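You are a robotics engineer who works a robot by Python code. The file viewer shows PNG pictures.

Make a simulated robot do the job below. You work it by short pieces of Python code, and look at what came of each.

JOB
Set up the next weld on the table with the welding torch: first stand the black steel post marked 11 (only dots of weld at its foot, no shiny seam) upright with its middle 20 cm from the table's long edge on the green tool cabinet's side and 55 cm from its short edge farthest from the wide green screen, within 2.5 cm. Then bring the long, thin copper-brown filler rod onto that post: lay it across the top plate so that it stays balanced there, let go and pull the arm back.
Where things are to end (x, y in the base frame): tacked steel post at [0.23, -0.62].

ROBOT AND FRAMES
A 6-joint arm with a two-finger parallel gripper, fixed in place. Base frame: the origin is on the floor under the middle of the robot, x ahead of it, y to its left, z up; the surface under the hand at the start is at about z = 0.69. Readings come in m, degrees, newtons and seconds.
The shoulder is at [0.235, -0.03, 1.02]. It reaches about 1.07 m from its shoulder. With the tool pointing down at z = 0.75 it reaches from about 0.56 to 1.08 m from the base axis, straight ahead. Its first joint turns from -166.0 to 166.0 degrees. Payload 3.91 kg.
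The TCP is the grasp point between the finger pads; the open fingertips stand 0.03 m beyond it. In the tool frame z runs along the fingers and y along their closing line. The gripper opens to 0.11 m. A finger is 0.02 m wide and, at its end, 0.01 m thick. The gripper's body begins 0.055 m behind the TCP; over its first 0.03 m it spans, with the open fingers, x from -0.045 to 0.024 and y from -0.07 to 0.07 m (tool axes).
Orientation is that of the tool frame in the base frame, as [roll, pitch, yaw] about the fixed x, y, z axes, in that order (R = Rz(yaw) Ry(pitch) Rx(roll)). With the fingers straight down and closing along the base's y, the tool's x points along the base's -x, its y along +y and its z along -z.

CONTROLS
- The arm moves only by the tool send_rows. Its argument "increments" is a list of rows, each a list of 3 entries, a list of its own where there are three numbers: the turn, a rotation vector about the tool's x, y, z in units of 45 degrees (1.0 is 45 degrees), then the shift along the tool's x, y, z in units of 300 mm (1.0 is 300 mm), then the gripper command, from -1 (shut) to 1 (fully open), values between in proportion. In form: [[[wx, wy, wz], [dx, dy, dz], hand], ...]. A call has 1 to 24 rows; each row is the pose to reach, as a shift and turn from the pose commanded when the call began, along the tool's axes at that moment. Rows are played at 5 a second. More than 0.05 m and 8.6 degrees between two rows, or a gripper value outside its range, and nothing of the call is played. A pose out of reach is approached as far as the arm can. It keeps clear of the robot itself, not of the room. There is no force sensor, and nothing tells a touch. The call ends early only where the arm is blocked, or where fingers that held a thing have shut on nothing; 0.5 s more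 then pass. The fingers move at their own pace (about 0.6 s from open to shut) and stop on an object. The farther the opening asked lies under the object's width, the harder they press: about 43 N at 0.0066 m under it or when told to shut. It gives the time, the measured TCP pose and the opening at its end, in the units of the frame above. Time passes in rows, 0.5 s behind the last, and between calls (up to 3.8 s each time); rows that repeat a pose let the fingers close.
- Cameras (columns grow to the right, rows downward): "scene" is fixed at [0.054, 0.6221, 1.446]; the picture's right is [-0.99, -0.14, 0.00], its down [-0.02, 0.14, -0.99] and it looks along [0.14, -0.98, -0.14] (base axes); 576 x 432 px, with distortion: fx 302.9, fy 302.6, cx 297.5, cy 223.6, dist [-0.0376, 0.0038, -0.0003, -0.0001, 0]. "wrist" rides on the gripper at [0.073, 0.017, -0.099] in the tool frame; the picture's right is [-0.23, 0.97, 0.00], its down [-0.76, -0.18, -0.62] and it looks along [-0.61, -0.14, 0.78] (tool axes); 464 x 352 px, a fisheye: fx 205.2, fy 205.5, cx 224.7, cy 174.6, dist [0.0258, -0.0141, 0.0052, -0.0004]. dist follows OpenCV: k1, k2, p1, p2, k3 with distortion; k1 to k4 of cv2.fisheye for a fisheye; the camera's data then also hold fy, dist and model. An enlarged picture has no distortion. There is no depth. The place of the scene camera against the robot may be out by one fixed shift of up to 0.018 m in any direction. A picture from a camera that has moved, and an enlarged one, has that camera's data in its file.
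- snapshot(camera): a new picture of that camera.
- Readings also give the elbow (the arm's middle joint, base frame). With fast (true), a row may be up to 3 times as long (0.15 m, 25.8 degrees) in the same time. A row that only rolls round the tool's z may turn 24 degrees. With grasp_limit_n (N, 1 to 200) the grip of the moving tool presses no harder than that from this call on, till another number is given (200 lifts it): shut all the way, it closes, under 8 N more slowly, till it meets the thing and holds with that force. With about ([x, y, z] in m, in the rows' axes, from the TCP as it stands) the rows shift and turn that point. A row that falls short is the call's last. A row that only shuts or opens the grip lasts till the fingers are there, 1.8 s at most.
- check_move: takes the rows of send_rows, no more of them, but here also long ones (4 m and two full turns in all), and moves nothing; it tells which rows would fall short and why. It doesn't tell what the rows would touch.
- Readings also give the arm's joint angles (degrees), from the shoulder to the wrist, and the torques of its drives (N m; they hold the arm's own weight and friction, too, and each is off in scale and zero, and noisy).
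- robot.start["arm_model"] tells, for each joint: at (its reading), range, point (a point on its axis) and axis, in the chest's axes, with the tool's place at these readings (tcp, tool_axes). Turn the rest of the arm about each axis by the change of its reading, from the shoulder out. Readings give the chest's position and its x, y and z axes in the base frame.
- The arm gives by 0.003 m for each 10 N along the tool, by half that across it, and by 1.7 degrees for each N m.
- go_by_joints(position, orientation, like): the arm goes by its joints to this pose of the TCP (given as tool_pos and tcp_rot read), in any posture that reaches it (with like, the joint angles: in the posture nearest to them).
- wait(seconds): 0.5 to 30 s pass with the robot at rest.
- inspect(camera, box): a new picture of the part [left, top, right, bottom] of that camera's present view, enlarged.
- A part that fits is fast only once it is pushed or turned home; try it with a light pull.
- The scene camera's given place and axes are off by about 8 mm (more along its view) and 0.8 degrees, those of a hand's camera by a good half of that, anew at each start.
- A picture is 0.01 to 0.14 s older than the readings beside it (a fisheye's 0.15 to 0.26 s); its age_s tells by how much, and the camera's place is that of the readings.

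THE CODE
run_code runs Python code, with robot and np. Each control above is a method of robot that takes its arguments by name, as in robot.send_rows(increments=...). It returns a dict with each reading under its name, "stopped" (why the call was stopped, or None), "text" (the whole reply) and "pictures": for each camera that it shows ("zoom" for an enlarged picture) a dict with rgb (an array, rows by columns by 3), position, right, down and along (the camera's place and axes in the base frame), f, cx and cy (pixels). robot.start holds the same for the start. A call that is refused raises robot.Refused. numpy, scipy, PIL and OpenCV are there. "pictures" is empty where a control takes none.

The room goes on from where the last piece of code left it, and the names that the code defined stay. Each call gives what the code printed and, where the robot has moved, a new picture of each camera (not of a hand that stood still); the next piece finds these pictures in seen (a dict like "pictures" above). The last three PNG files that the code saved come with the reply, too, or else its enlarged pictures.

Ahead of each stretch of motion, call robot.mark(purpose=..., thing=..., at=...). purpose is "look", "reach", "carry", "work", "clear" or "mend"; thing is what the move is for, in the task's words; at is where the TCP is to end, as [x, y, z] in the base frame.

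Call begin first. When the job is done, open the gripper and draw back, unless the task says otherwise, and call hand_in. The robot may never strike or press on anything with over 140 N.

Request:
begin()

```text
The code runs in /workdir/runs/start0.
time: 0.0
tool_pos: [-0.2005, -0.4983, 1.1115]
tcp_rot: [-180.0, -0.1, 180.0]
opening: 0.11
joint angles: [132.9, 24.5, 0.0, 81.3, 0.0, 74.2, -133.0]
joint torques: [-0.7, -19.74, 0.06, -11.35, -0.24, -0.14, -0.33]
elbow: [0.0871, -0.189, 1.3953]
chest position: [0.2351, -0.0, 1.0201]
chest axes: [[1.0, 0.0004, 0.0], [-0.0004, 1.0, 0.0001], [0.0, -0.0001, 1.0]]
at 0 s; pictures: scene, wrist
```

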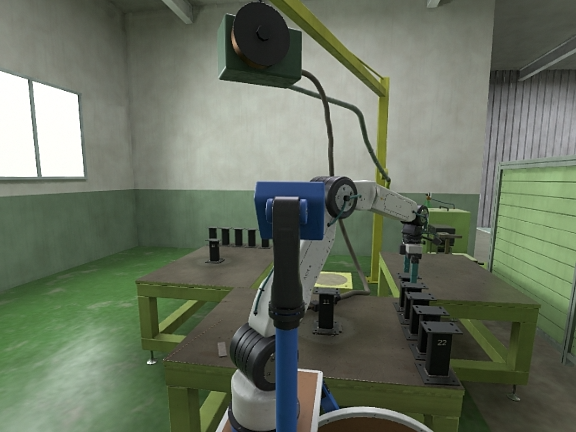

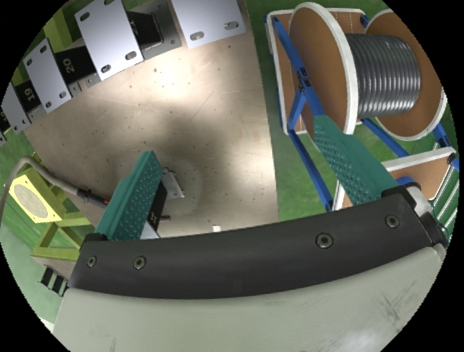

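```python
print(robot.start.keys())
print(robot.start['arm_model'])
for k,v in robot.start['pictures'].items():
    print(k,{a:(b if a!='rgb' else b.shape) for a,b in v.items()})
r=robot.inspect(camera='scene',box=[370,250,490,400])
r=robot.inspect(camera='scene',box=[280,250,400,370])
r=robot.inspect(camera='scene',box=[150,270,310,400])
print({a:(b if a!='rgb' else b.shape) for a,b in r['pictures']['zoom'].items()})
```

```text
dict_keys(['stopped', 'text', 'time', 'tool_pos', 'tcp_rot', 'opening', 'joint angles', 'joint torques', 'elbow', 'chest position', 'chest axes', 'pictures', 'arm_model'])
{'at': [132.95, 24.48, 0.0, 81.33, -0.03, 74.18, -132.95], 'range': [[-164.0, 164.0], [-84.0, 118.0], [0.0, 0.0], [2.0, 147.0], [-164.0, 164.0], [-115.0, 115.0], [-172.0, 172.0]], 'point': [[0.0, -0.0299, -0.1499], [0.0, -0.0299, 0.0001], [-0.0365, -0.069, 0.1175], [-0.1471, -0.1879, 0.3743], [-0.245, -0.2931, 0.3766], [-0.4367, -0.499, 0.2969], [-0.4367, -0.499, 0.2269]], 'axis': [[0.0, -0.0001, -1.0], [0.732, -0.6813, 0.0001], [0.0, 0.0, 0.0], [0.732, -0.6813, 0.0001], [-0.6555, -0.7043, -0.2725], [0.7321, -0.6812, -0.0004], [-0.0004, 0.0002, -1.0]], 'slides': [False, False, False, False, False, False, False], 'tcp': [-0.4368, -0.499, 0.0919], 'tool_axes': [[-1.0, -0.0002, 0.0004], [-0.0002, 1.0, 0.0002], [-0.0004, 0.0002, -1.0]]}
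scene {'position': array([0.054 , 0.6221, 1.446 ]), 'right': array([-0.9898, -0.1424,  0.    ]), 'down': array([-0.0198,  0.1376, -0.9903]), 'along': array([ 0.1411, -0.9802, -0.139 ]), 'f': 302.9, 'cx': 297.5, 'cy': 223.6, 'fy': 302.6, 'dist': array([-0.0376,  0.0038, -0.0003, -0.0001,  0.    ]), 'model': 'radial', 'age_s': 0.056, 'rgb': (432, 576, 3)}
wrist {'position': array([-0.2755, -0.4814,  1.2097]), 'right': array([ 2.268e-01,  9.740e-01, -9.000e-04]), 'down': array([ 0.7618, -0.1769,  0.6232]), 'along': array([ 0.6067, -0.142 , -0.7821]), 'f': 205.2, 'cx': 224.7, 'cy': 174.6, 'fy': 205.5, 'dist': array([ 0.0258, -0.0141,  0.0052, -0.0004]), 'model': 'fisheye', 'age_s': 0.249, 'rgb': (352, 464, 3)}
{'position': array([0.054 , 0.6221, 1.446 ]), 'right': array([-0.9898, -0.1424,  0.    ]), 'down': array([-0.0198,  0.1376, -0.9903]), 'along': array([ 0.1411, -0.9802, -0.139 ]), 'f': 984.1, 'cx': 512.1, 'cy': -151.2, 'age_s': 0.056, 'rgb': (435, 576, 3)}
at 0 s; pictures: 002_zoom.png, 003_zoom.png, 004_zoom.png
```

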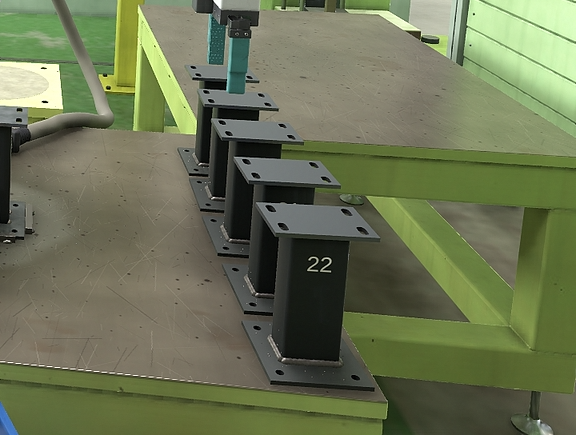

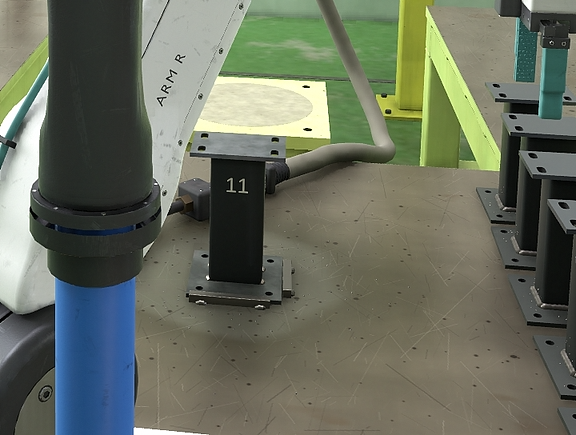

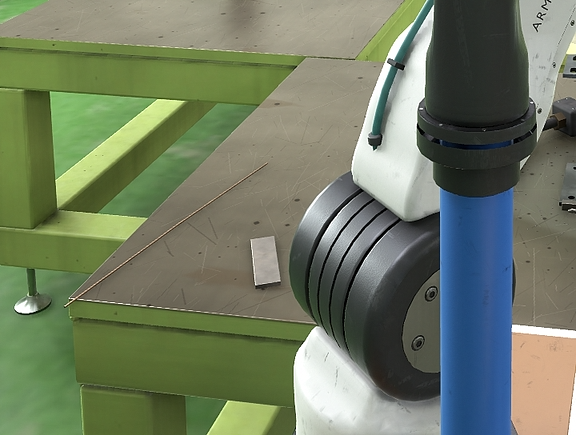

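```python
import cv2
from PIL import Image
from scipy.spatial.transform import Rotation as Rot
def ray(p,u,v):
    K=np.array([[p['f'],0,p['cx']],[0,p.get('fy',p['f']),p['cy']],[0,0,1.]])
    pt=np.array([[[u,v]]],float)
    if p.get('model')=='fisheye': x,y=cv2.fisheye.undistortPoints(pt,K,np.array(p['dist'],float))[0,0]
    elif p.get('model')=='radial': x,y=cv2.undistortPoints(pt,K,np.array(p['dist'],float))[0,0]
    else: x,y=(u-p['cx'])/p['f'],(v-p['cy'])/p['f']
    d=np.array(p['right'])*x+np.array(p['down'])*y+np.array(p['along'])
    return np.array(p['position']),d/np.linalg.norm(d)
def onz(p,u,v,z):
    o,d=ray(p,u,v); return o+d*(z-o[2])/d[2]
def proj(p,P):
    P=np.atleast_2d(P)-np.array(p['position'])
    c=np.stack([P@p['right'],P@p['down'],P@p['along']],1)
    K=np.array([[p['f'],0,p['cx']],[0,p.get('fy',p['f']),p['cy']],[0,0,1.]])
    if p.get('model')=='fisheye':
        r=np.hypot(c[:,0],c[:,1]);th=np.arctan2(r,c[:,2]);k=p['dist']
        td=th*(1+k[0]*th**2+k[1]*th**4+k[2]*th**6+k[3]*th**8)
        return np.stack([p['cx']+p['f']*td*c[:,0]/r,p['cy']+p['fy']*td*c[:,1]/r],1)
    if p.get('model')=='radial': return cv2.projectPoints(c,np.zeros(3),np.zeros(3),K,np.array(p['dist'],float))[0][:,0]
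    return np.stack([p['cx']+p['f']*c[:,0]/c[:,2],p['cy']+p['f']*c[:,1]/c[:,2]],1)
def tri(rays):
    A=np.zeros((3,3));b=np.zeros(3)
    for o,d in rays:
        M=np.eye(3)-np.outer(d,d);A+=M;b+=M@o
    x=np.linalg.solve(A,b)
    return x,[np.linalg.norm(np.cross(x-o,d)) for o,d in rays]
np.set_printoptions(precision=4,suppress=True)
def Z(cam,box): return robot.inspect(camera=cam,box=box)['pictures']['zoom']
z1=Z('scene',[295,282,365,340])
z2=Z('wrist',[120,150,210,250])
z3=Z('scene',[160,310,240,370])
for z in (z1,z2,z3): print(z['rgb'].shape,z['f'])
```

```text
(435, 576, 3) 2239.0
(464, 464, 3) 843.0
(435, 576, 3) 2122.2
at 0 s; pictures: 005_zoom.png, 006_zoom.png, 007_zoom.png
```

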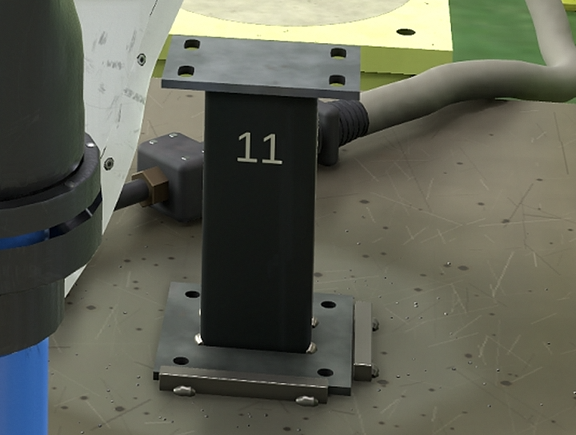

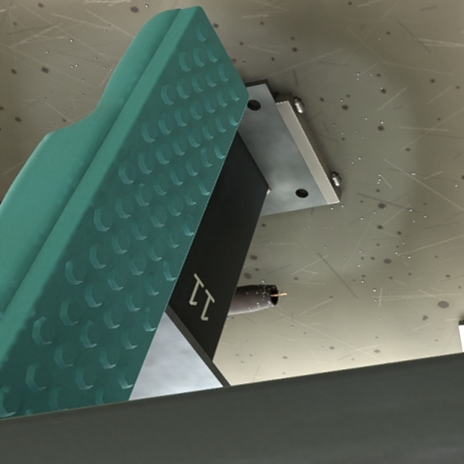

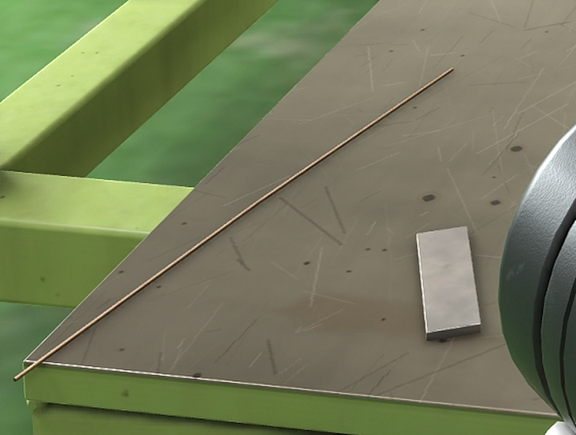

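```python
S=robot.start['pictures']['scene'];W0=robot.start['pictures']['wrist']
zt=0.69
print('table corner near-left',onz(z3,24,361,zt), 'left edge',onz(z3,378,0,zt),'near edge',onz(z3,560,415,zt))
print('corners',onz(S,464,390,zt),onz(S,236,287,zt),onz(S,390,297,zt))
print('rod',onz(z3,14,379,zt),onz(z3,453,69,zt))
print('plate',[onz(z3,*p,zt) for p in [(427,340),(481,331)]])
print('base',[onz(z1,*p,zt+.008) for p in [(154,372),(351,388),(354,296),(170,282)]])
for zz in (0.88,0.9,0.92):
    print(zz,'top',[onz(z1,*p,zz) for p in [(162,80),(360,92),(361,45),(172,35)]])
# triangulate holes
print(tri([ray(z1,181,361),ray(z2,302,193)]))
print(tri([ray(z1,325,373),ray(z2,254,105)]))
print(tri([ray(z1,184,390),ray(z2,337,179)]))
print(tri([ray(z1,308,401),ray(z2,299,106)]))
print(tri([ray(z1,200,340),ray(z2,269,191)]))
z4=Z('wrist',[0,140,130,260])
z5=Z('wrist',[0,0,260,190])
z6=Z('scene',[215,265,375,330])
```

```text
table corner near-left [ 0.7925 -0.4681  0.69  ] left edge [ 0.7975 -0.9863  0.69  ] near edge [ 0.4553 -0.4633  0.69  ]
corners [-0.4094 -0.4448  0.69  ] [ 0.7912 -1.3861  0.69  ] [-0.2793 -1.3447  0.69  ]
rod [ 0.7878 -0.4505  0.69  ] [ 0.6858 -0.8735  0.69  ]
plate [array([ 0.561 , -0.5233,  0.69  ]), array([ 0.5318, -0.5372,  0.69  ])]
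base [array([ 0.1843, -0.795 ,  0.698 ]), array([ 0.0525, -0.7922,  0.698 ]), array([ 0.0516, -0.9264,  0.698 ]), array([ 0.1854, -0.9297,  0.698 ])]
0.88 top [array([ 0.186 , -0.8574,  0.88  ]), array([ 0.0504, -0.8543,  0.88  ]), array([ 0.0502, -0.9467,  0.88  ]), array([ 0.187 , -0.9481,  0.88  ])]
0.9 top [array([ 0.1813, -0.8051,  0.9   ]), array([ 0.0505, -0.8021,  0.9   ]), array([ 0.0503, -0.8912,  0.9   ]), array([ 0.1823, -0.8926,  0.9   ])]
0.92 top [array([ 0.1766, -0.7528,  0.92  ]), array([ 0.0507, -0.7499,  0.92  ]), array([ 0.0504, -0.8358,  0.92  ]), array([ 0.1776, -0.8371,  0.92  ])]
(array([ 0.1587, -0.7567,  0.7206]), [np.float64(0.007494326231045072), np.float64(0.007494326231045359)])
(array([ 0.0648, -0.757 ,  0.7201]), [np.float64(0.006870778470483146), np.float64(0.006870778470483143)])
(array([ 0.1538, -0.7253,  0.7171]), [np.float64(0.00782290708873896), np.float64(0.007822907088739181)])
(array([ 0.0751, -0.7259,  0.7169]), [np.float64(0.006492753493574959), np.float64(0.006492753493574926)])
(array([ 0.1479, -0.7801,  0.724 ]), [np.float64(0.007708499985148545), np.float64(0.007708499985148679)])
at 0 s; pictures: 008_zoom.png, 009_zoom.png, 010_zoom.png
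```

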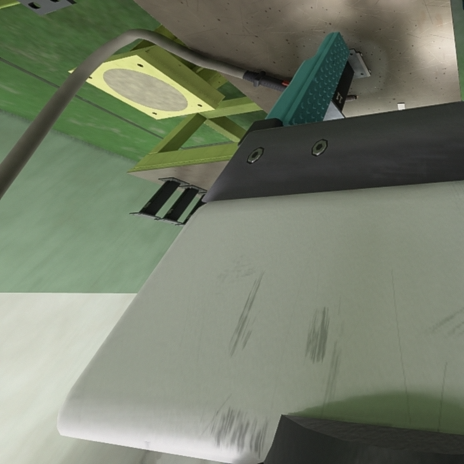

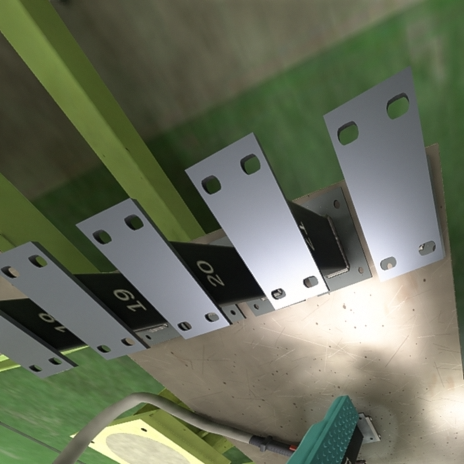

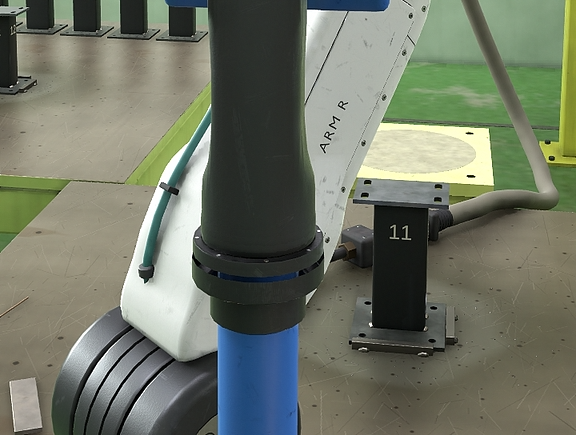

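```python
za=Z('scene',[385,235,445,290])
zb=Z('scene',[400,310,480,400])
zc=Z('wrist',[160,0,270,70])
T0=np.array(robot.start['tool_pos'])
for s in (1,-1):
    print(proj(za,[T0+[dx,s*dy,-0.03] for dx in(-.01,.01) for dy in (.055,.065)]))
```

```text
[[287.7698 401.4169]
 [293.2072 409.1186]
 [241.1456 399.2263]
 [246.1335 406.8869]]
[[233.9939 325.248 ]
 [229.5945 319.0165]
 [191.8026 323.4435]
 [187.7647 317.242 ]]
at 0 s; pictures: 011_zoom.png, 012_zoom.png, 013_zoom.png
```

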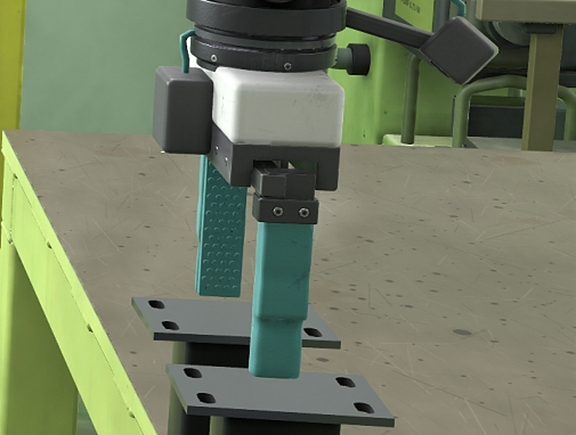

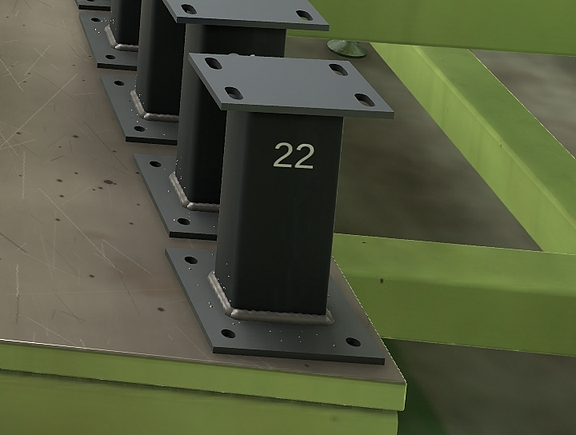

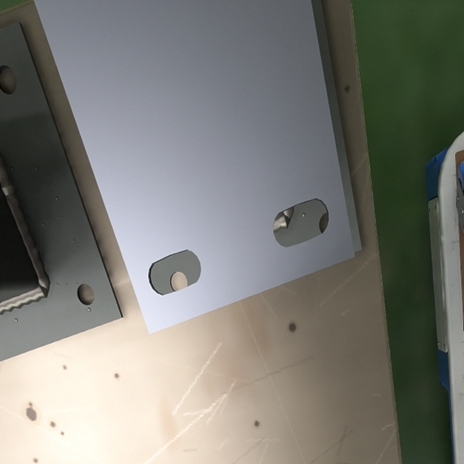

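```python
zd=Z('scene',[410,185,500,265])
ze=Z('wrist',[70,0,190,95])
zf=Z('wrist',[290,95,400,215])
```

```text
at 0 s; pictures: 014_zoom.png, 015_zoom.png, 016_zoom.png
```

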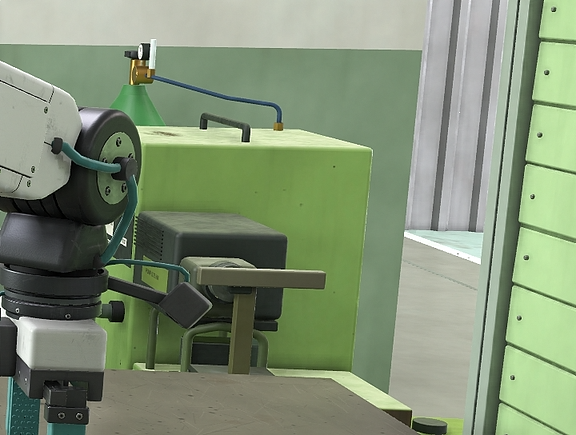

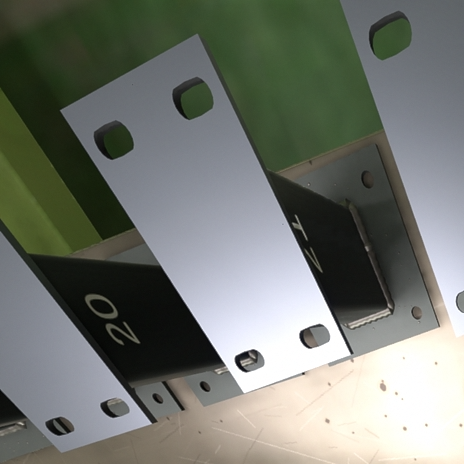

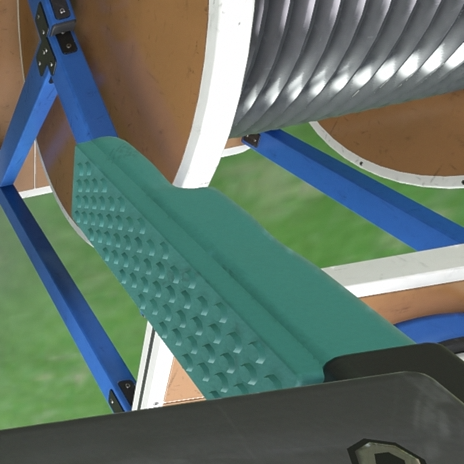

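```python
from scipy.optimize import least_squares
def Rof(rpy): return Rot.from_euler('xyz',rpy,degrees=True).as_matrix()
R0=Rof(robot.start['tcp_rot'])
def camR(p): return np.stack([p['right'],p['down'],p['along']],1)
def corr(p,x):
    q=dict(p);C=camR(p)
    C2=C@Rot.from_rotvec(x[3:6]).as_matrix()
    q['position']=np.array(p['position'])+C@x[:3]
    q['right'],q['down'],q['along']=C2.T
    return q
def isS(p): return np.linalg.norm(np.array(p['position'])-S['position'])<1e-3
obs={ # name: [(pic,u,v,sigma)]
 't22a':[(zb,188,53,1.5),(zc,148,333,1)],'t22b':[(zb,220,104,1.5),(zc,355,257,1)],
 't22c':[(zb,394,111,1.5),(z5,411,66,1)],'t22d':[(zb,349,60,1.5),(z5,323,115,1)],
 'b21':[(zb,170,232,1.5),(zc,121,317,1.5)],'b21h':[(zb,183,221,1.5),(zc,86,294,1.5)],
 'b22':[(zb,213,347,1.5),(zc,361,250,1.5)],'g_corner':[(zb,406,381,2),(z5,438,143,1.5)],
 'b11h1':[(z1,181,361,1.5),(z2,302,193,1)],'b11h2':[(z1,325,373,1.5),(z2,254,105,1)],
 'b11c':[(z1,351,388,1.5),(z2,266,80,1.5)],
 't11a':[(z1,162,80,1.5)],'t11b':[(z1,360,92,1.5)],'t11c':[(z1,361,45,1.5)],'t11d':[(z1,172,35,1.5)],
 'b11a':[(z1,154,372,1.5)],'b11e':[(z1,354,296,1.5)],'b11d':[(z1,170,282,1.5)],
 'g_c2':[(z3,24,361,2)],'g_rodA':[(z3,14,380,2)],'g_rodB':[(z3,453,70,2)],
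}
known=[(za,196,295,3,[-.01,-.055,.03]),(za,240,297,3,[.01,-.055,.03]),(za,251,376,3,[-.01,.065,.03]),(za,299,378,3,[.01,.065,.03]),
 (z2,202,8,6,[.01,-.055,.03]),(z2,250,96,6,[-.01,-.055,.03]),(zf,76,143,6,[.01,.055,.03]),(zf,72,208,6,[-.01,.055,.03])]
known=[(p,u,v,s,T0+R0@np.array(q)) for p,u,v,s,q in known]
def BA(verbose=True):
    global xs,xw,PT,HZ
    names=list(obs);lev={'g':0,'b':1,'t':2}
    h0=np.array([.69,.698,.89])
    P0=np.array([onz(obs[n][0][0],*obs[n][0][1:3],h0[lev.get(n[0],0)]) for n in names])
    def res(x,lab=False):
        a,b,h=x[:6],x[6:12],x[12:15];P=x[15:].reshape(-1,3)
        r=list(a/np.array([.01,.01,.014,.01,.01,.01]))+list(b/np.array([.003,.003,.004,.006,.006,.006]))+[(h[0]-.69)/.004,(h[1]-h[0]-.008)/.002]
        L=['prior']*len(r)
        for n,p3 in zip(names,P):
            for p,u,v,s in obs[n]:
                r+=list((proj(corr(p,a if isS(p) else b),p3)[0]-[u,v])/s);L+=[n]*2
            if n[0] in lev: r.append((p3[2]-h[lev[n[0]]])/.0005);L.append(n+'z')
        for p,u,v,s,q in known:
            r+=list((proj(corr(p,a if isS(p) else b),q)[0]-[u,v])/s);L+=['known']*2
        return (np.array(r),L) if lab else np.array(r)
    s=least_squares(res,np.r_[np.zeros(12),h0,P0.ravel()],x_scale=.01)
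    xs,xw,HZ=s.x[:6],s.x[6:12],s.x[12:15];PT=dict(zip(names,s.x[15:].reshape(-1,3)))
    sd=np.sqrt(np.diag(np.linalg.inv(s.jac.T@s.jac)))
    r,L=res(s.x,True)
    print('cost',2*s.cost,len(r)-len(s.x),'scene',xs,'wrist',xw,'h',HZ,sd[12:15])
    print([(l,round(v,1)) for l,v in zip(L,r) if abs(v)>1.8])
    if verbose:
        for i,n in enumerate(names): print(n,PT[n],sd[15+3*i:18+3*i])
BA()
```

```text
cost 25.252768912147726 37 scene [-0.0014  0.0035 -0.002  -0.0111 -0.0029 -0.006 ] wrist [-0.0045  0.0004  0.012   0.0001 -0.0045  0.0052] h [0.6897 0.6969 0.8894] [0.003  0.0031 0.0018]
[('prior', np.float64(3.0))]
t22a [-0.2625 -0.542   0.8894] [0.001  0.0012 0.0018]
t22b [-0.2664 -0.4577  0.8893] [0.0011 0.0012 0.0018]
t22c [-0.3958 -0.4647  0.8895] [0.0017 0.0015 0.0018]
t22d [-0.392  -0.5484  0.8895] [0.0016 0.0017 0.0018]
b21 [-0.2706 -0.5892  0.6968] [0.0017 0.0024 0.0031]
b21h [-0.2865 -0.6066  0.6969] [0.0017 0.0025 0.0031]
b22 [-0.2674 -0.4349  0.6968] [0.0017 0.002  0.0031]
g_corner [-0.4063 -0.4256  0.6898] [0.0024 0.0027 0.003 ]
b11h1 [ 0.1662 -0.7685  0.697 ] [0.0035 0.0039 0.0031]
b11h2 [ 0.0709 -0.7685  0.6969] [0.0029 0.0037 0.0031]
b11c [ 0.0528 -0.7508  0.6968] [0.0028 0.0036 0.0031]
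t11a [ 0.1818 -0.7758  0.8894] [0.0034 0.006  0.0018]
t11b [ 0.0529 -0.7758  0.8894] [0.0026 0.0053 0.0018]
t11c [ 0.0529 -0.8613  0.8894] [0.0028 0.0061 0.0018]
t11d [ 0.1828 -0.8597  0.8894] [0.0036 0.0067 0.0018]
b11a [ 0.1822 -0.752   0.6969] [0.0036 0.0046 0.0031]
b11e [ 0.0529 -0.8802  0.6969] [0.0032 0.0051 0.0031]
b11d [ 0.1835 -0.8809  0.6969] [0.0039 0.0055 0.0031]
g_c2 [ 0.7737 -0.4279  0.6897] [0.0087 0.0071 0.003 ]
g_rodA [ 0.7687 -0.4102  0.6897] [0.0086 0.007  0.003 ]
g_rodB [ 0.6678 -0.8157  0.6897] [0.0077 0.0082 0.003 ]
at 0 s; pictures: none, as the robot has not moved
```

```python
cmdP=np.array([-0.2012,-0.4987,1.1117]);cmdR=Rof([180,0,180])
def Ryaw(y): return Rot.from_euler('z',y,degrees=True).as_matrix()@Rof([180,0,180])
def mkrows(poses):
    return [[list(map(float,Rot.from_matrix(cmdR.T@R).as_rotvec(degrees=True)/45)),list(map(float,cmdR.T@(np.array(P)-cmdP)/.3)),float(g)] for P,R,g in poses]
def play(poses,**k):
    global cmdP,cmdR,last
    last=robot.send_rows(increments=mkrows(poses),**k)
    cmdP,cmdR=np.array(poses[-1][0],float),poses[-1][1]
    print(last['text']);print('cmd',cmdP,'stopped',last['stopped'])
    return last
def ease(n): 
    t=np.arange(1,n+1)/n; return t*t*(3-2*t)
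def line(P,R,g,n,g0=None):
    rv=Rot.from_matrix(cmdR.T@R).as_rotvec();g0=g if g0 is None else g0
    return [(cmdP+(np.array(P)-cmdP)*s,cmdR@Rot.from_rotvec(rv*s).as_matrix(),g0+(g-g0)*s) for s in ease(n)]
goal=[0.117,-0.817,0.965]
ps=line(goal,Ryaw(0),1,16)
print(robot.check_move(increments=mkrows(ps))['text'])
robot.mark(purpose='reach',thing='black steel post marked 11',at=goal)
r=play(ps)
```

```text
every row is in reach
time: 3.8
tool_pos: [0.1175, -0.8186, 0.965]
tcp_rot: [-180.0, -0.1, 180.0]
opening: 0.11
joint angles: [98.6, 53.7, 0.0, 51.2, -0.1, 75.1, -98.6]
joint torques: [0.75, -27.48, -0.27, -11.26, -0.25, -0.17, -0.35]
elbow: [0.1788, -0.3969, 1.2417]
joints allow a turn about the tool's z of: [270.0, -70.0]
chest position: [0.2352, -0.0002, 1.0201]
chest axes: [[1.0, 0.0, -0.0001], [0.0, 1.0, 0.0002], [0.0001, -0.0002, 1.0]]
cmd [ 0.117 -0.817  0.965] stopped None
at 4 s; pictures: scene, wrist
```

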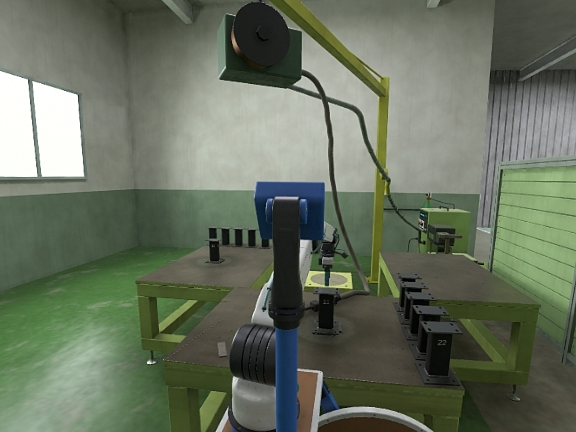

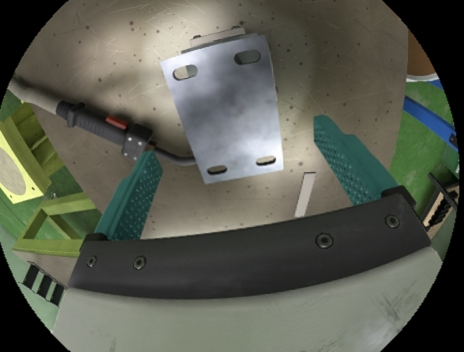

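```python
W1=seen['wrist'];T1=np.array(r['tool_pos']);print(W1['position'])
y1=Z('wrist',[135,15,315,195])
y2=Z('scene',[298,250,358,305])
y3=Z('wrist',[270,150,350,230])
```

```text
[ 0.0429 -0.8019  1.0643]
at 4 s; pictures: 020_zoom.png, 021_zoom.png, 022_zoom.png
```

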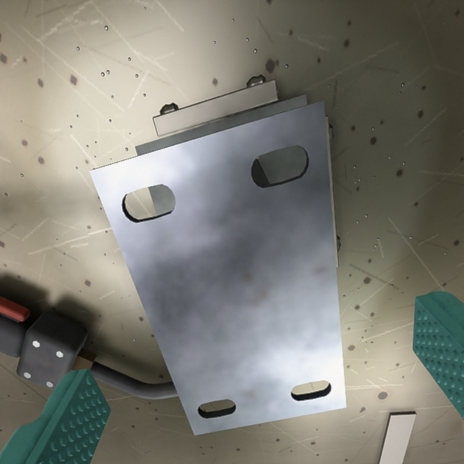

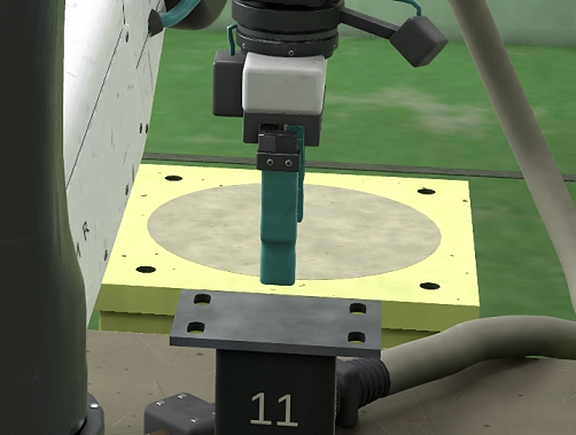

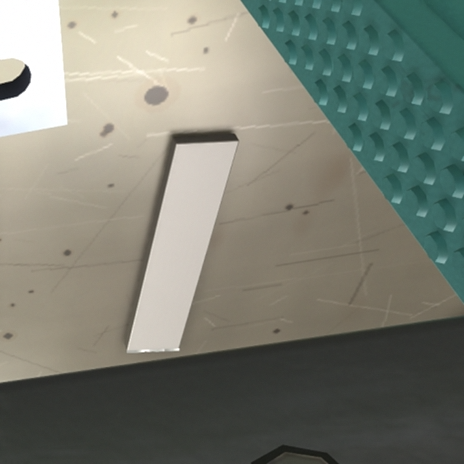

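```python
obs['t11a']+=[(y1,346,408,1),(y2,169,335,2)]
obs['t11b']+=[(y1,324,101,1),(y2,381,349,2)]
obs['t11c']+=[(y1,90,170,1),(y2,382,301,2)]
obs['t11d']+=[(y1,193,435,1),(y2,180,289,2)]
obs['b11e']+=[(y1,135,146,1)]
obs['b11c']+=[(y1,305,94,1)]
R1=Ryaw(0)
fing=[(za,196,295,3,T0,R0,(-1,-1,0)),(za,240,297,3,T0,R0,(1,-1,0)),(za,251,376,3,T0,R0,(-1,1,1)),(za,299,378,3,T0,R0,(1,1,1)),
 (y2,260,284,3,T1,R1,(-1,1,1)),(y2,295,285,3,T1,R1,(1,1,1)),
 (z2,202,8,6,T0,R0,(1,-1,0)),(z2,250,96,6,T0,R0,(-1,-1,0)),(zf,76,143,6,T0,R0,(1,1,0)),(zf,72,208,6,T0,R0,(-1,1,0))]
def BA(verbose=True):
    global xs,xw,PT,HZ,FG,VW
    names=list(obs);lev={'g':0,'b':1,'t':2}
    h0=np.array([.69,.698,.89])
    key=lambda p:tuple(np.round(np.array(p['position'])/.0001).astype(int))
    views=sorted({key(p) for n in names for p,*_ in obs[n] if not isS(p)}|{key(f[0]) for f in fing if not isS(f[0])})
    nv=len(views);o=18+6*nv
    P0=np.array([onz(obs[n][0][0],*obs[n][0][1:3],h0[lev.get(n[0],0)]) for n in names])
    def res(x,lab=False):
        a,b,h,fg=x[:6],x[6:12],x[12:15],x[15:18];V=x[18:o].reshape(-1,6);P=x[o:].reshape(-1,3)
        r=list(a/np.array([.01,.01,.014,.01,.01,.01]))+list(b/np.array([.003,.003,.005,.006,.006,.006]))+[(h[0]-.69)/.004,(h[1]-h[0]-.008)/.002]+list((fg-[.01,.055,.03])/[.001,.001,.002])
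        r+=list((V/np.array([.0008]*3+[.001]*3)).ravel())
        L=['prior%d'%i for i in range(len(r))]
        cache={}
        def cc(p):
            if id(p) not in cache: cache[id(p)]=corr(p,a if isS(p) else b+V[views.index(key(p))])
            return cache[id(p)]
        for n,p3 in zip(names,P):
            for p,u,v,s in obs[n]:
                r+=list((proj(cc(p),p3)[0]-[u,v])/s);L+=[n]*2
            if n[0] in lev: r.append((p3[2]-h[lev[n[0]]])/.0003);L.append(n+'z')
        for p,u,v,s,T,R,(sx,sy,out) in fing:
            q=T+R@np.array([sx*fg[0],sy*(fg[1]+.01*out),fg[2]])
            r+=list((proj(cc(p),q)[0]-[u,v])/s);L+=['fing']*2
        return (np.array(r),L) if lab else np.array(r)
    s=least_squares(res,np.r_[np.zeros(12),h0,.01,.055,.03,np.zeros(6*nv),P0.ravel()],x_scale=.01)
    xs,xw,HZ,FG=s.x[:6],s.x[6:12],s.x[12:15],s.x[15:18];PT=dict(zip(names,s.x[o:].reshape(-1,3)))
    sd=np.sqrt(np.diag(np.linalg.inv(s.jac.T@s.jac)))
    r,L=res(s.x,True)
    print('cost',2*s.cost,len(r)-len(s.x),'views',nv,'\nscene',xs,'\nwrist',xw,sd[6:12],'\nh',HZ,sd[12:15],'fg',FG,sd[15:18])
    print([(l,round(float(v),1)) for l,v in zip(L,r) if abs(v)>1.8])
    for i,n in enumerate(names):
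        if verbose is True or any(k in n for k in verbose): print(n,PT[n],sd[o+3*i:o+3+3*i])
BA(['11','g_'])
print('bar',[onz(corr(y3,xw),*p,HZ[0]+.006) for p in [(176,142),(238,141),(180,350),(127,352)]])
print('small',[onz(corr(z3,xs),*p,HZ[0]+.006) for p in [(426,333),(480,324),(466,226),(416,233)]])
print('post',np.mean([PT['t11'+k] for k in 'abcd'],0))
```

```text
cost 26.105843699041763 61 views 2 
scene [-0.0035  0.0014 -0.0084 -0.0109 -0.0033 -0.0067] 
wrist [-0.0037  0.001   0.0105  0.0005 -0.007   0.0036] [0.001  0.0013 0.0017 0.0028 0.0034 0.0039] 
h [0.6885 0.6953 0.8901] [0.0023 0.0021 0.0018] fg [0.0099 0.0555 0.0286] [0.0004 0.0006 0.0016]
[('prior8', 2.1)]
g_corner [-0.4079 -0.4263  0.6886] [0.0021 0.0027 0.0023]
b11h1 [ 0.1684 -0.7718  0.6953] [0.0015 0.0022 0.0021]
b11h2 [ 0.0725 -0.7718  0.6953] [0.0014 0.0021 0.0021]
b11c [ 0.0541 -0.7544  0.6953] [0.0013 0.0018 0.0021]
t11a [ 0.185  -0.7771  0.8902] [0.0012 0.0014 0.0018]
t11b [ 0.0546 -0.777   0.8901] [0.0009 0.0012 0.0018]
t11c [ 0.0544 -0.8611  0.8901] [0.001  0.0014 0.0018]
t11d [ 0.1851 -0.862   0.89  ] [0.0013 0.0015 0.0018]
b11a [ 0.1845 -0.7549  0.6953] [0.0016 0.0029 0.0021]
b11e [ 0.0542 -0.8841  0.6953] [0.0014 0.002  0.0021]
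b11d [ 0.1859 -0.8847  0.6953] [0.0018 0.0033 0.0021]
g_c2 [ 0.7789 -0.4272  0.6885] [0.0046 0.0053 0.0023]
g_rodA [ 0.7739 -0.4094  0.6885] [0.0046 0.0053 0.0023]
g_rodB [ 0.6728 -0.8175  0.6885] [0.0035 0.0056 0.0023]
bar [array([ 0.3685, -0.6912,  0.6945]), array([ 0.3748, -0.6621,  0.6945]), array([ 0.5279, -0.6869,  0.6945]), array([ 0.5226, -0.7169,  0.6945])]
small [array([ 0.5525, -0.482 ,  0.6945]), array([ 0.5241, -0.4958,  0.6945]), array([ 0.5745, -0.5991,  0.6945]), array([ 0.6033, -0.5859,  0.6945])]
post [ 0.1198 -0.8193  0.8901]
at 4 s; pictures: none, as the robot has not moved
```

```python
gp=np.array([0.1198,-0.8182,0.880])
robot.mark(purpose='reach',thing='black steel post marked 11',at=list(gp))
ps=line(gp,Ryaw(0),1,6)+[(gp,Ryaw(0),-1)]
r=play(ps)
y4=Z('scene',[290,262,370,342])
```

```text
time: 6.5
tool_pos: [0.1207, -0.8196, 0.8818]
tcp_rot: [179.9, -0.2, 180.0]
opening: 0.0839
joint angles: [98.3, 57.7, 0.0, 55.2, -0.1, 67.2, -98.3]
joint torques: [-0.66, -27.08, -0.25, -10.28, -0.49, 0.27, -0.39]
elbow: [0.1807, -0.4123, 1.2167]
joints allow a turn about the tool's z of: [270.0, -70.0]
chest position: [0.2352, -0.0002, 1.0201]
chest axes: [[1.0, 0.0, -0.0001], [0.0, 1.0, 0.0002], [0.0001, -0.0002, 1.0]]
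cmd [ 0.1198 -0.8182  0.88  ] stopped None
at 7 s; pictures: scene, wrist, 024_zoom.png
```

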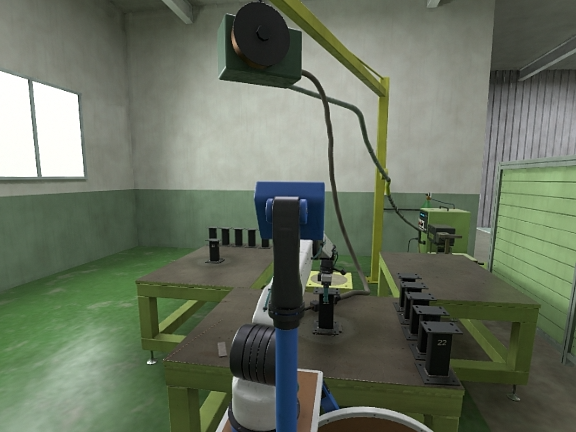

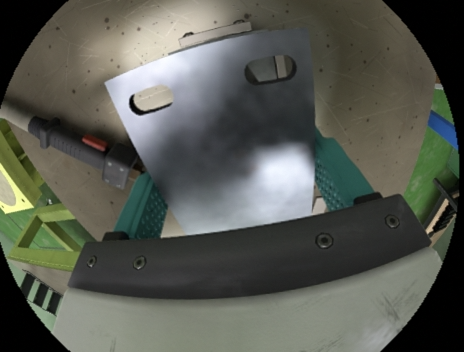

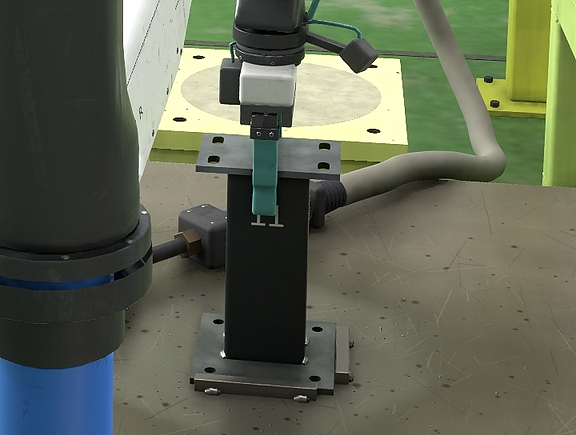

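```python
W2=seen['wrist'];T2=np.array(r['tool_pos'])
y5=Z('wrist',[90,5,330,235])
robot.mark(purpose='carry',thing='black steel post marked 11',at=[0.23,-0.619,0.88])
r=play(line(gp+[0.002,-0.002,0.05],Ryaw(0),-1,6))
y6=Z('scene',[290,262,370,342])
```

```text
time: 8.9
tool_pos: [0.1222, -0.8214, 0.9293]
tcp_rot: [179.8, -0.1, -179.8]
opening: 0.0839
joint angles: [98.2, 55.4, 0.0, 52.8, 0.0, 71.9, -98.2]
joint torques: [-1.07, -39.96, 0.35, -20.12, -0.34, -0.14, -0.34]
elbow: [0.1819, -0.4019, 1.2285]
joints allow a turn about the tool's z of: [270.0, -70.0]
chest position: [0.2334, -0.0014, 1.0197]
chest axes: [[1.0, 0.0, -0.0001], [0.0, 1.0, 0.0008], [0.0001, -0.0008, 1.0]]
cmd [ 0.1218 -0.8202  0.93  ] stopped None
at 9 s; pictures: scene, wrist, 026_zoom.png, 028_zoom.png
```

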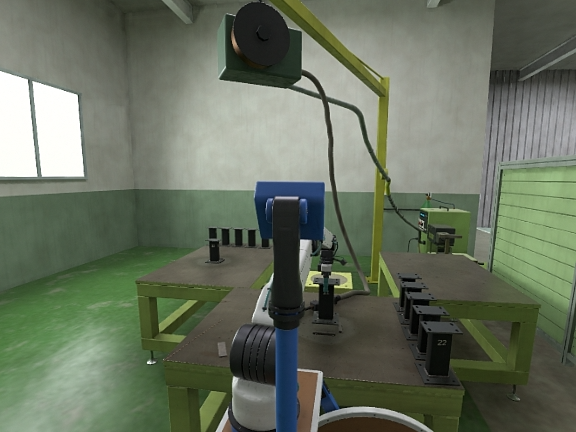

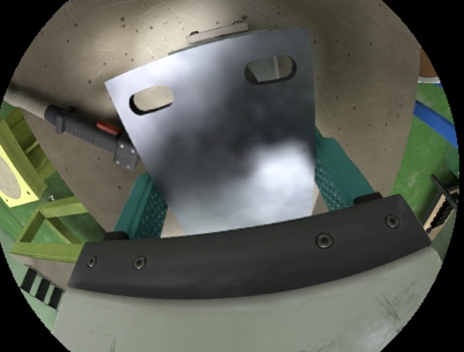

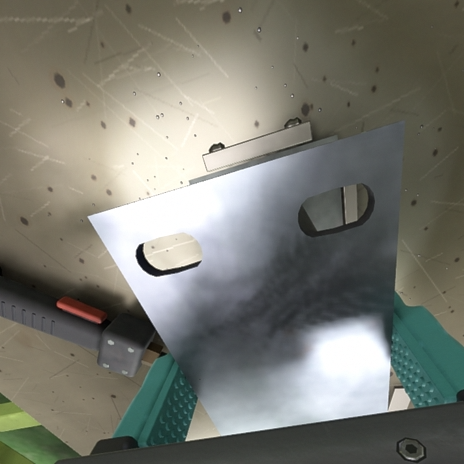

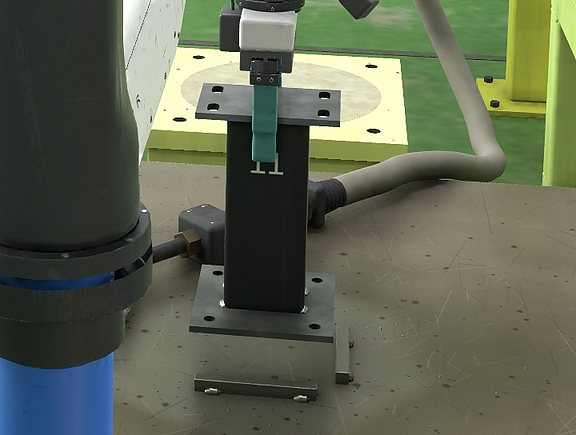

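```python
def sm(t): t=np.clip(t,0,1); return t*t*(3-2*t)
pl=np.array([0.2298,-0.6188,0.8795]);p0=cmdP.copy()
ps=[]
for i in range(1,19):
    a=sm(i/12);b=sm((i-9)/9)
    ps.append((np.r_[p0[:2]+(pl[:2]-p0[:2])*a,p0[2]+(pl[2]-p0[2])*b],Ryaw(0),-1))
print(robot.check_move(increments=mkrows(ps))['text'])
r=play(ps)
W3=r['pictures'].get('wrist');T3=np.array(r['tool_pos'])
y7=Z('wrist',[90,5,330,235])
y8=Z('scene',[260,280,350,370])
```

```text
every row is in reach
time: 13.3
tool_pos: [0.2282, -0.6193, 0.8811]
tcp_rot: [179.9, -0.1, -179.8]
opening: 0.0839
joint angles: [90.6, 31.4, 0.0, 104.5, 0.0, 44.2, -90.7]
joint torques: [-1.04, -26.3, 0.42, -13.81, -0.31, -0.9, -0.15]
elbow: [0.2306, -0.289, 1.3658]
joints allow a turn about the tool's z of: [260.0, -80.0]
chest position: [0.2335, -0.0011, 1.0197]
chest axes: [[1.0, 0.0, -0.0002], [0.0, 1.0, 0.0005], [0.0002, -0.0005, 1.0]]
cmd [ 0.2298 -0.6188  0.8795] stopped None
at 13 s; pictures: scene, wrist, 032_zoom.png, 033_zoom.png
```

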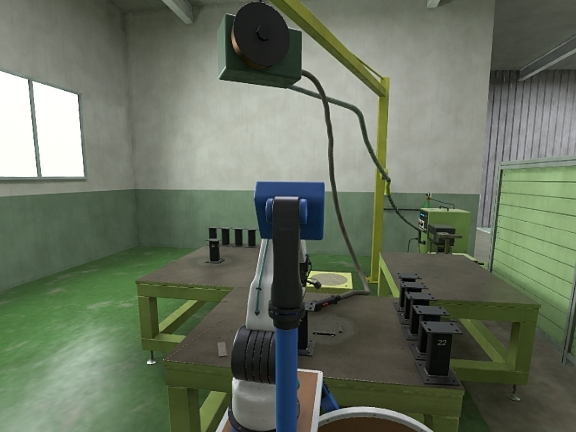

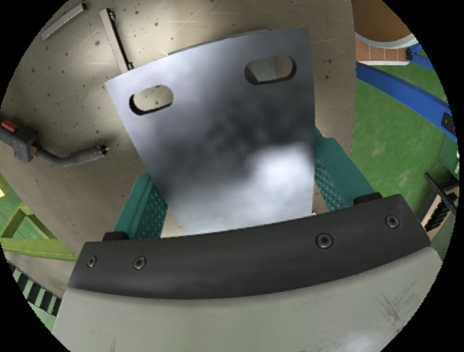

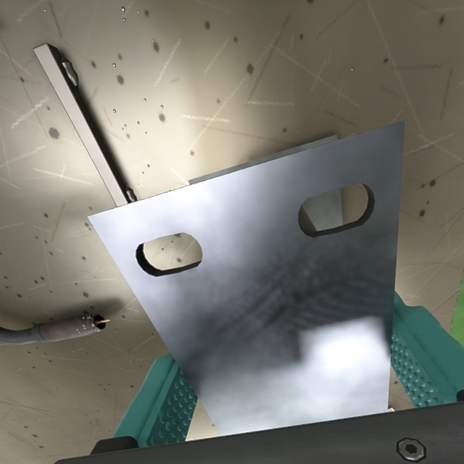

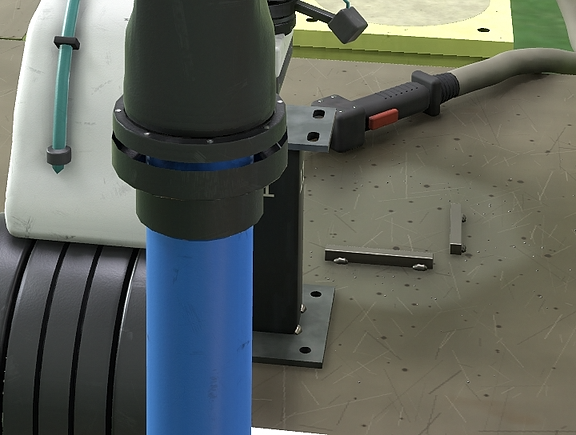

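```python
print(y5['position'],y7['position'])
for pic in (y5,y7):
    print([onz(corr(pic,xw),*p,HZ[2]) for p in [(88,216),(405,121)]])
c=corr(y8,xs)
print(proj(c,[[.1635,-.555,HZ[1]],[.1635,-.685,HZ[1]],[.1635,-.5775,HZ[2]],[.1635,-.6625,HZ[2]]]))
y9=Z('scene',[290,330,330,365])
print(proj(corr(y9,xs),[[.1635,-.555,HZ[1]],[.1635,-.685,HZ[1]]]))
```

```text
[ 0.0462 -0.8027  0.9779] [ 0.1551 -0.6011  0.9777]
[array([ 0.0542, -0.8608,  0.8901]), array([ 0.0543, -0.7769,  0.8901])]
[array([ 0.1631, -0.6588,  0.8901]), array([ 0.1632, -0.5751,  0.8901])]
[[322.5369 362.0872]
 [335.5837 285.926 ]
 [327.99   145.4059]
 [336.5084 106.9471]]
[[315.2242 312.1528]
 [348.6414 117.079 ]]
at 13 s; pictures: 035_zoom.png
```

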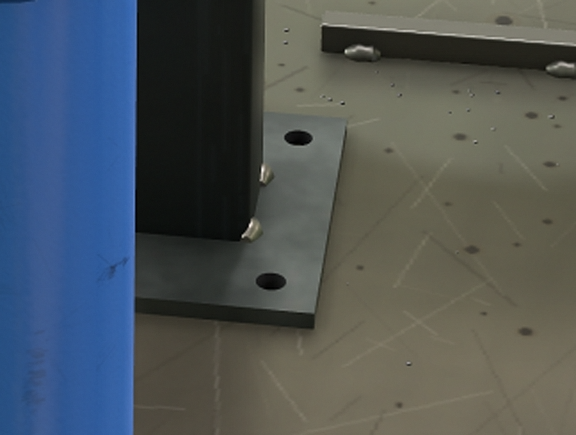

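```python
def G(w): return 2*w/0.11-1
p1=pl+[0,0,-0.0015];up=np.array([0.245,-0.6188,0.955])
robot.mark(purpose='clear',thing='black steel post marked 11',at=list(up))
ps=[(p1,Ryaw(0),-1),(p1,Ryaw(0),1)]
for s in ease(5): ps.append((np.r_[p1[0]+(up[0]-p1[0])*s**3,p1[1],p1[2]+(up[2]-p1[2])*s],Ryaw(0),1))
r=play(ps)
T4=np.array(r['tool_pos'])
x1=Z('wrist',[125,5,325,205])
```

```text
time: 15.6
tool_pos: [0.2442, -0.6184, 0.9541]
tcp_rot: [179.9, -0.1, -179.9]
opening: 0.1099
joint angles: [89.1, 25.6, 0.0, 102.0, 0.0, 52.5, -89.0]
joint torques: [-0.89, -18.83, 0.26, -10.02, -0.25, -0.17, -0.25]
elbow: [0.2414, -0.2521, 1.3914]
joints allow a turn about the tool's z of: [260.0, -80.0]
chest position: [0.2353, -0.0002, 1.0203]
chest axes: [[1.0, 0.0, 0.0], [0.0, 1.0, 0.0001], [0.0, -0.0001, 1.0]]
cmd [ 0.245  -0.6188  0.955 ] stopped None
at 16 s; pictures: scene, wrist, 037_zoom.png
```

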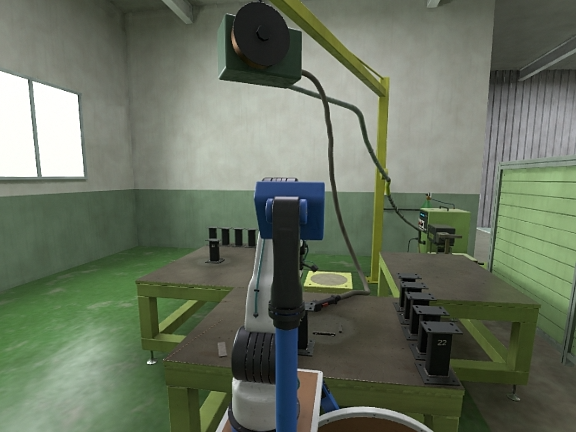

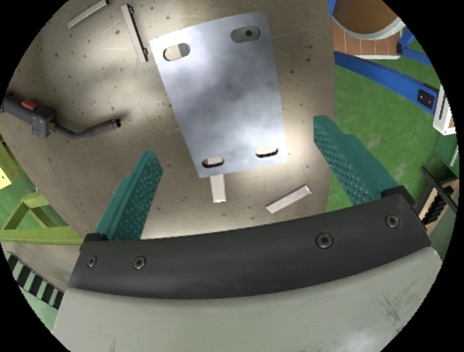

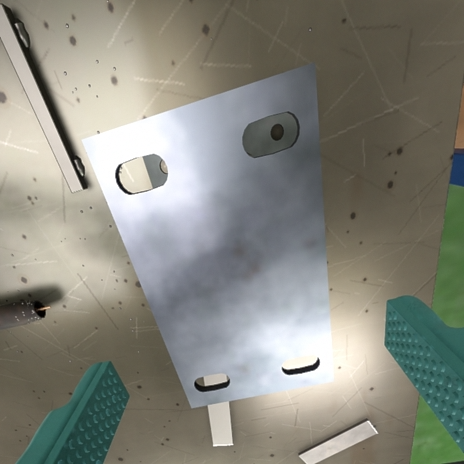

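```python
x2=Z('wrist',[255,165,325,230])
print([onz(corr(x1,xw),*p,HZ[2]) for p in [(82,139),(315,64),(333,380),(191,408)]])
print('edge',[onz(corr(x1,xw),*p,HZ[0]) for p in [(463,88),(433,315)]])
A,B=PT['g_rodA'],PT['g_rodB'];M=(A+B)/2
psi=np.degrees(np.arctan2(*(A-B)[[1,0]]));print(M,psi,np.linalg.norm(A-B))
goal=np.array([M[0],M[1]+.002,0.815]);p0=cmdP.copy();n=17
ps=[]
for i in range(1,n+1):
    a=sm(i/n);b=sm((i-5)/(n-5))
    ps.append((np.r_[p0[:2]+(goal[:2]-p0[:2])*a,p0[2]+(goal[2]-p0[2])*b],Ryaw(psi*a),1+(G(.04)-1)*b))
ck=robot.check_move(increments=mkrows(ps))['text'];print(ck)
if 'every row' in ck:
    robot.mark(purpose='reach',thing='copper-brown filler rod',at=list(goal))
    r=play(ps)
    Image.fromarray(x2['rgb']).save('x2.png')
```

```text
[array([ 0.1643, -0.6588,  0.8901]), array([ 0.1649, -0.5749,  0.8901]), array([ 0.2939, -0.5752,  0.8901]), array([ 0.2947, -0.6594,  0.8901])]
edge [array([ 0.1891, -0.4226,  0.6885]), array([ 0.3827, -0.4201,  0.6885])]
[ 0.7233 -0.6134  0.6885] 76.0817952144024 0.4204538029568944
every row is in reach
time: 19.4
tool_pos: [0.722, -0.6121, 0.8147]
tcp_rot: [180.0, -0.2, -104.0]
opening: 0.0418
joint angles: [49.9, 56.0, 0.0, 68.2, -0.2, 55.7, -125.8]
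joint torques: [-0.05, -27.39, 0.36, -9.96, -0.2, -0.32, -0.27]
elbow: [0.478, -0.3192, 1.2264]
joints allow a turn about the tool's z of: [290.0, -40.0]
chest position: [0.2354, -0.0002, 1.0203]
chest axes: [[1.0, 0.0, -0.0001], [0.0, 1.0, 0.0001], [0.0001, -0.0001, 1.0]]
cmd [ 0.7233 -0.6114  0.815 ] stopped None
at 19 s; pictures: scene, wrist, x2.png
```

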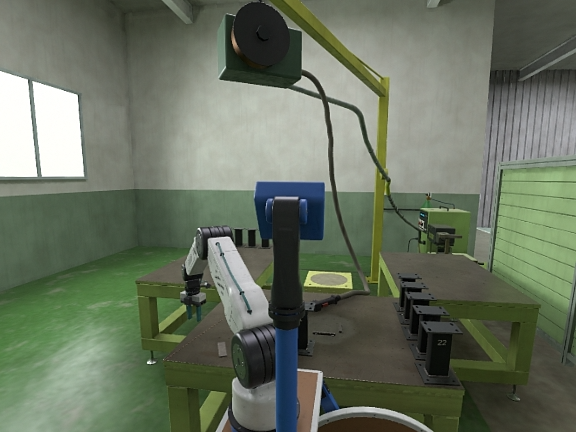

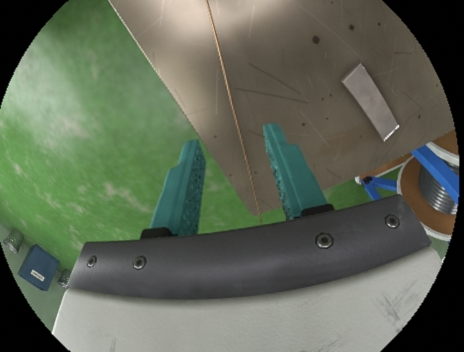

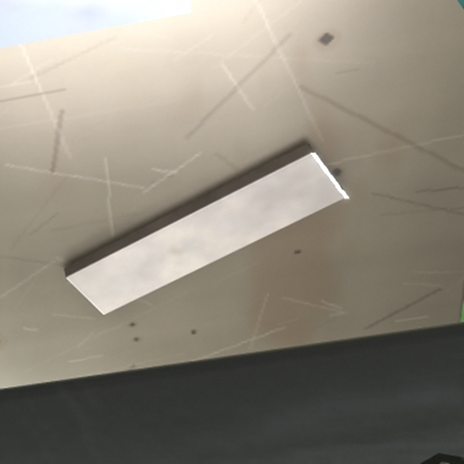

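```python
W5=seen['wrist'];T5=np.array(r['tool_pos']);R5=cmdR.copy()
x3=Z('wrist',[290,10,430,150])
x4=Z('wrist',[180,110,300,230])
x5=Z('wrist',[160,0,290,130])
```

```text
at 19 s; pictures: 043_zoom.png, 044_zoom.png, 045_zoom.png
```

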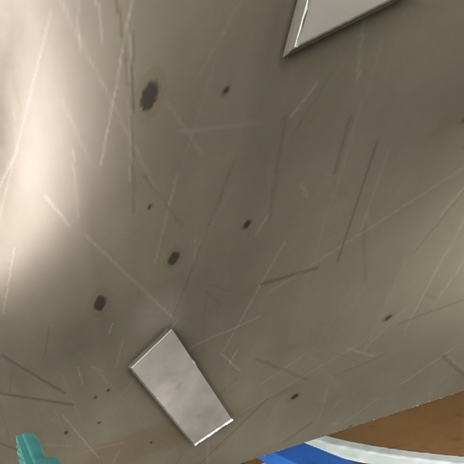

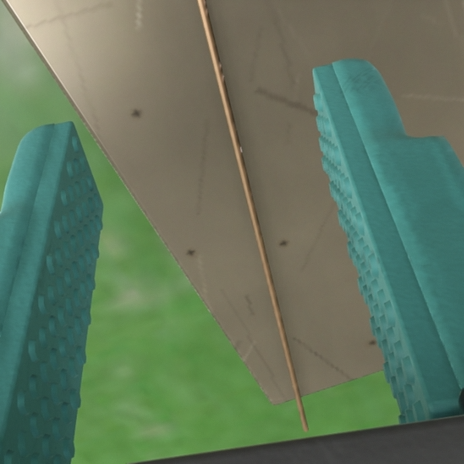

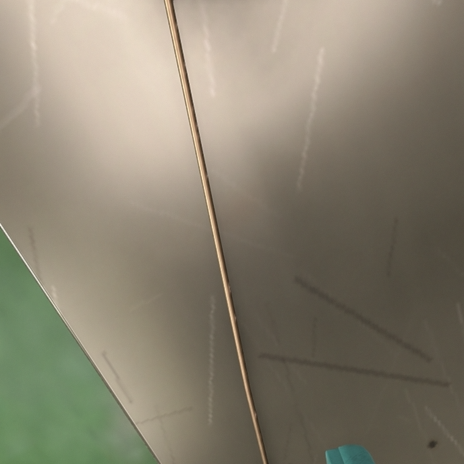

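```python
x6=Z('scene',[165,285,225,340])
x7=Z('scene',[160,310,240,370])
```

```text
at 19 s; pictures: 046_zoom.png, 047_zoom.png
```

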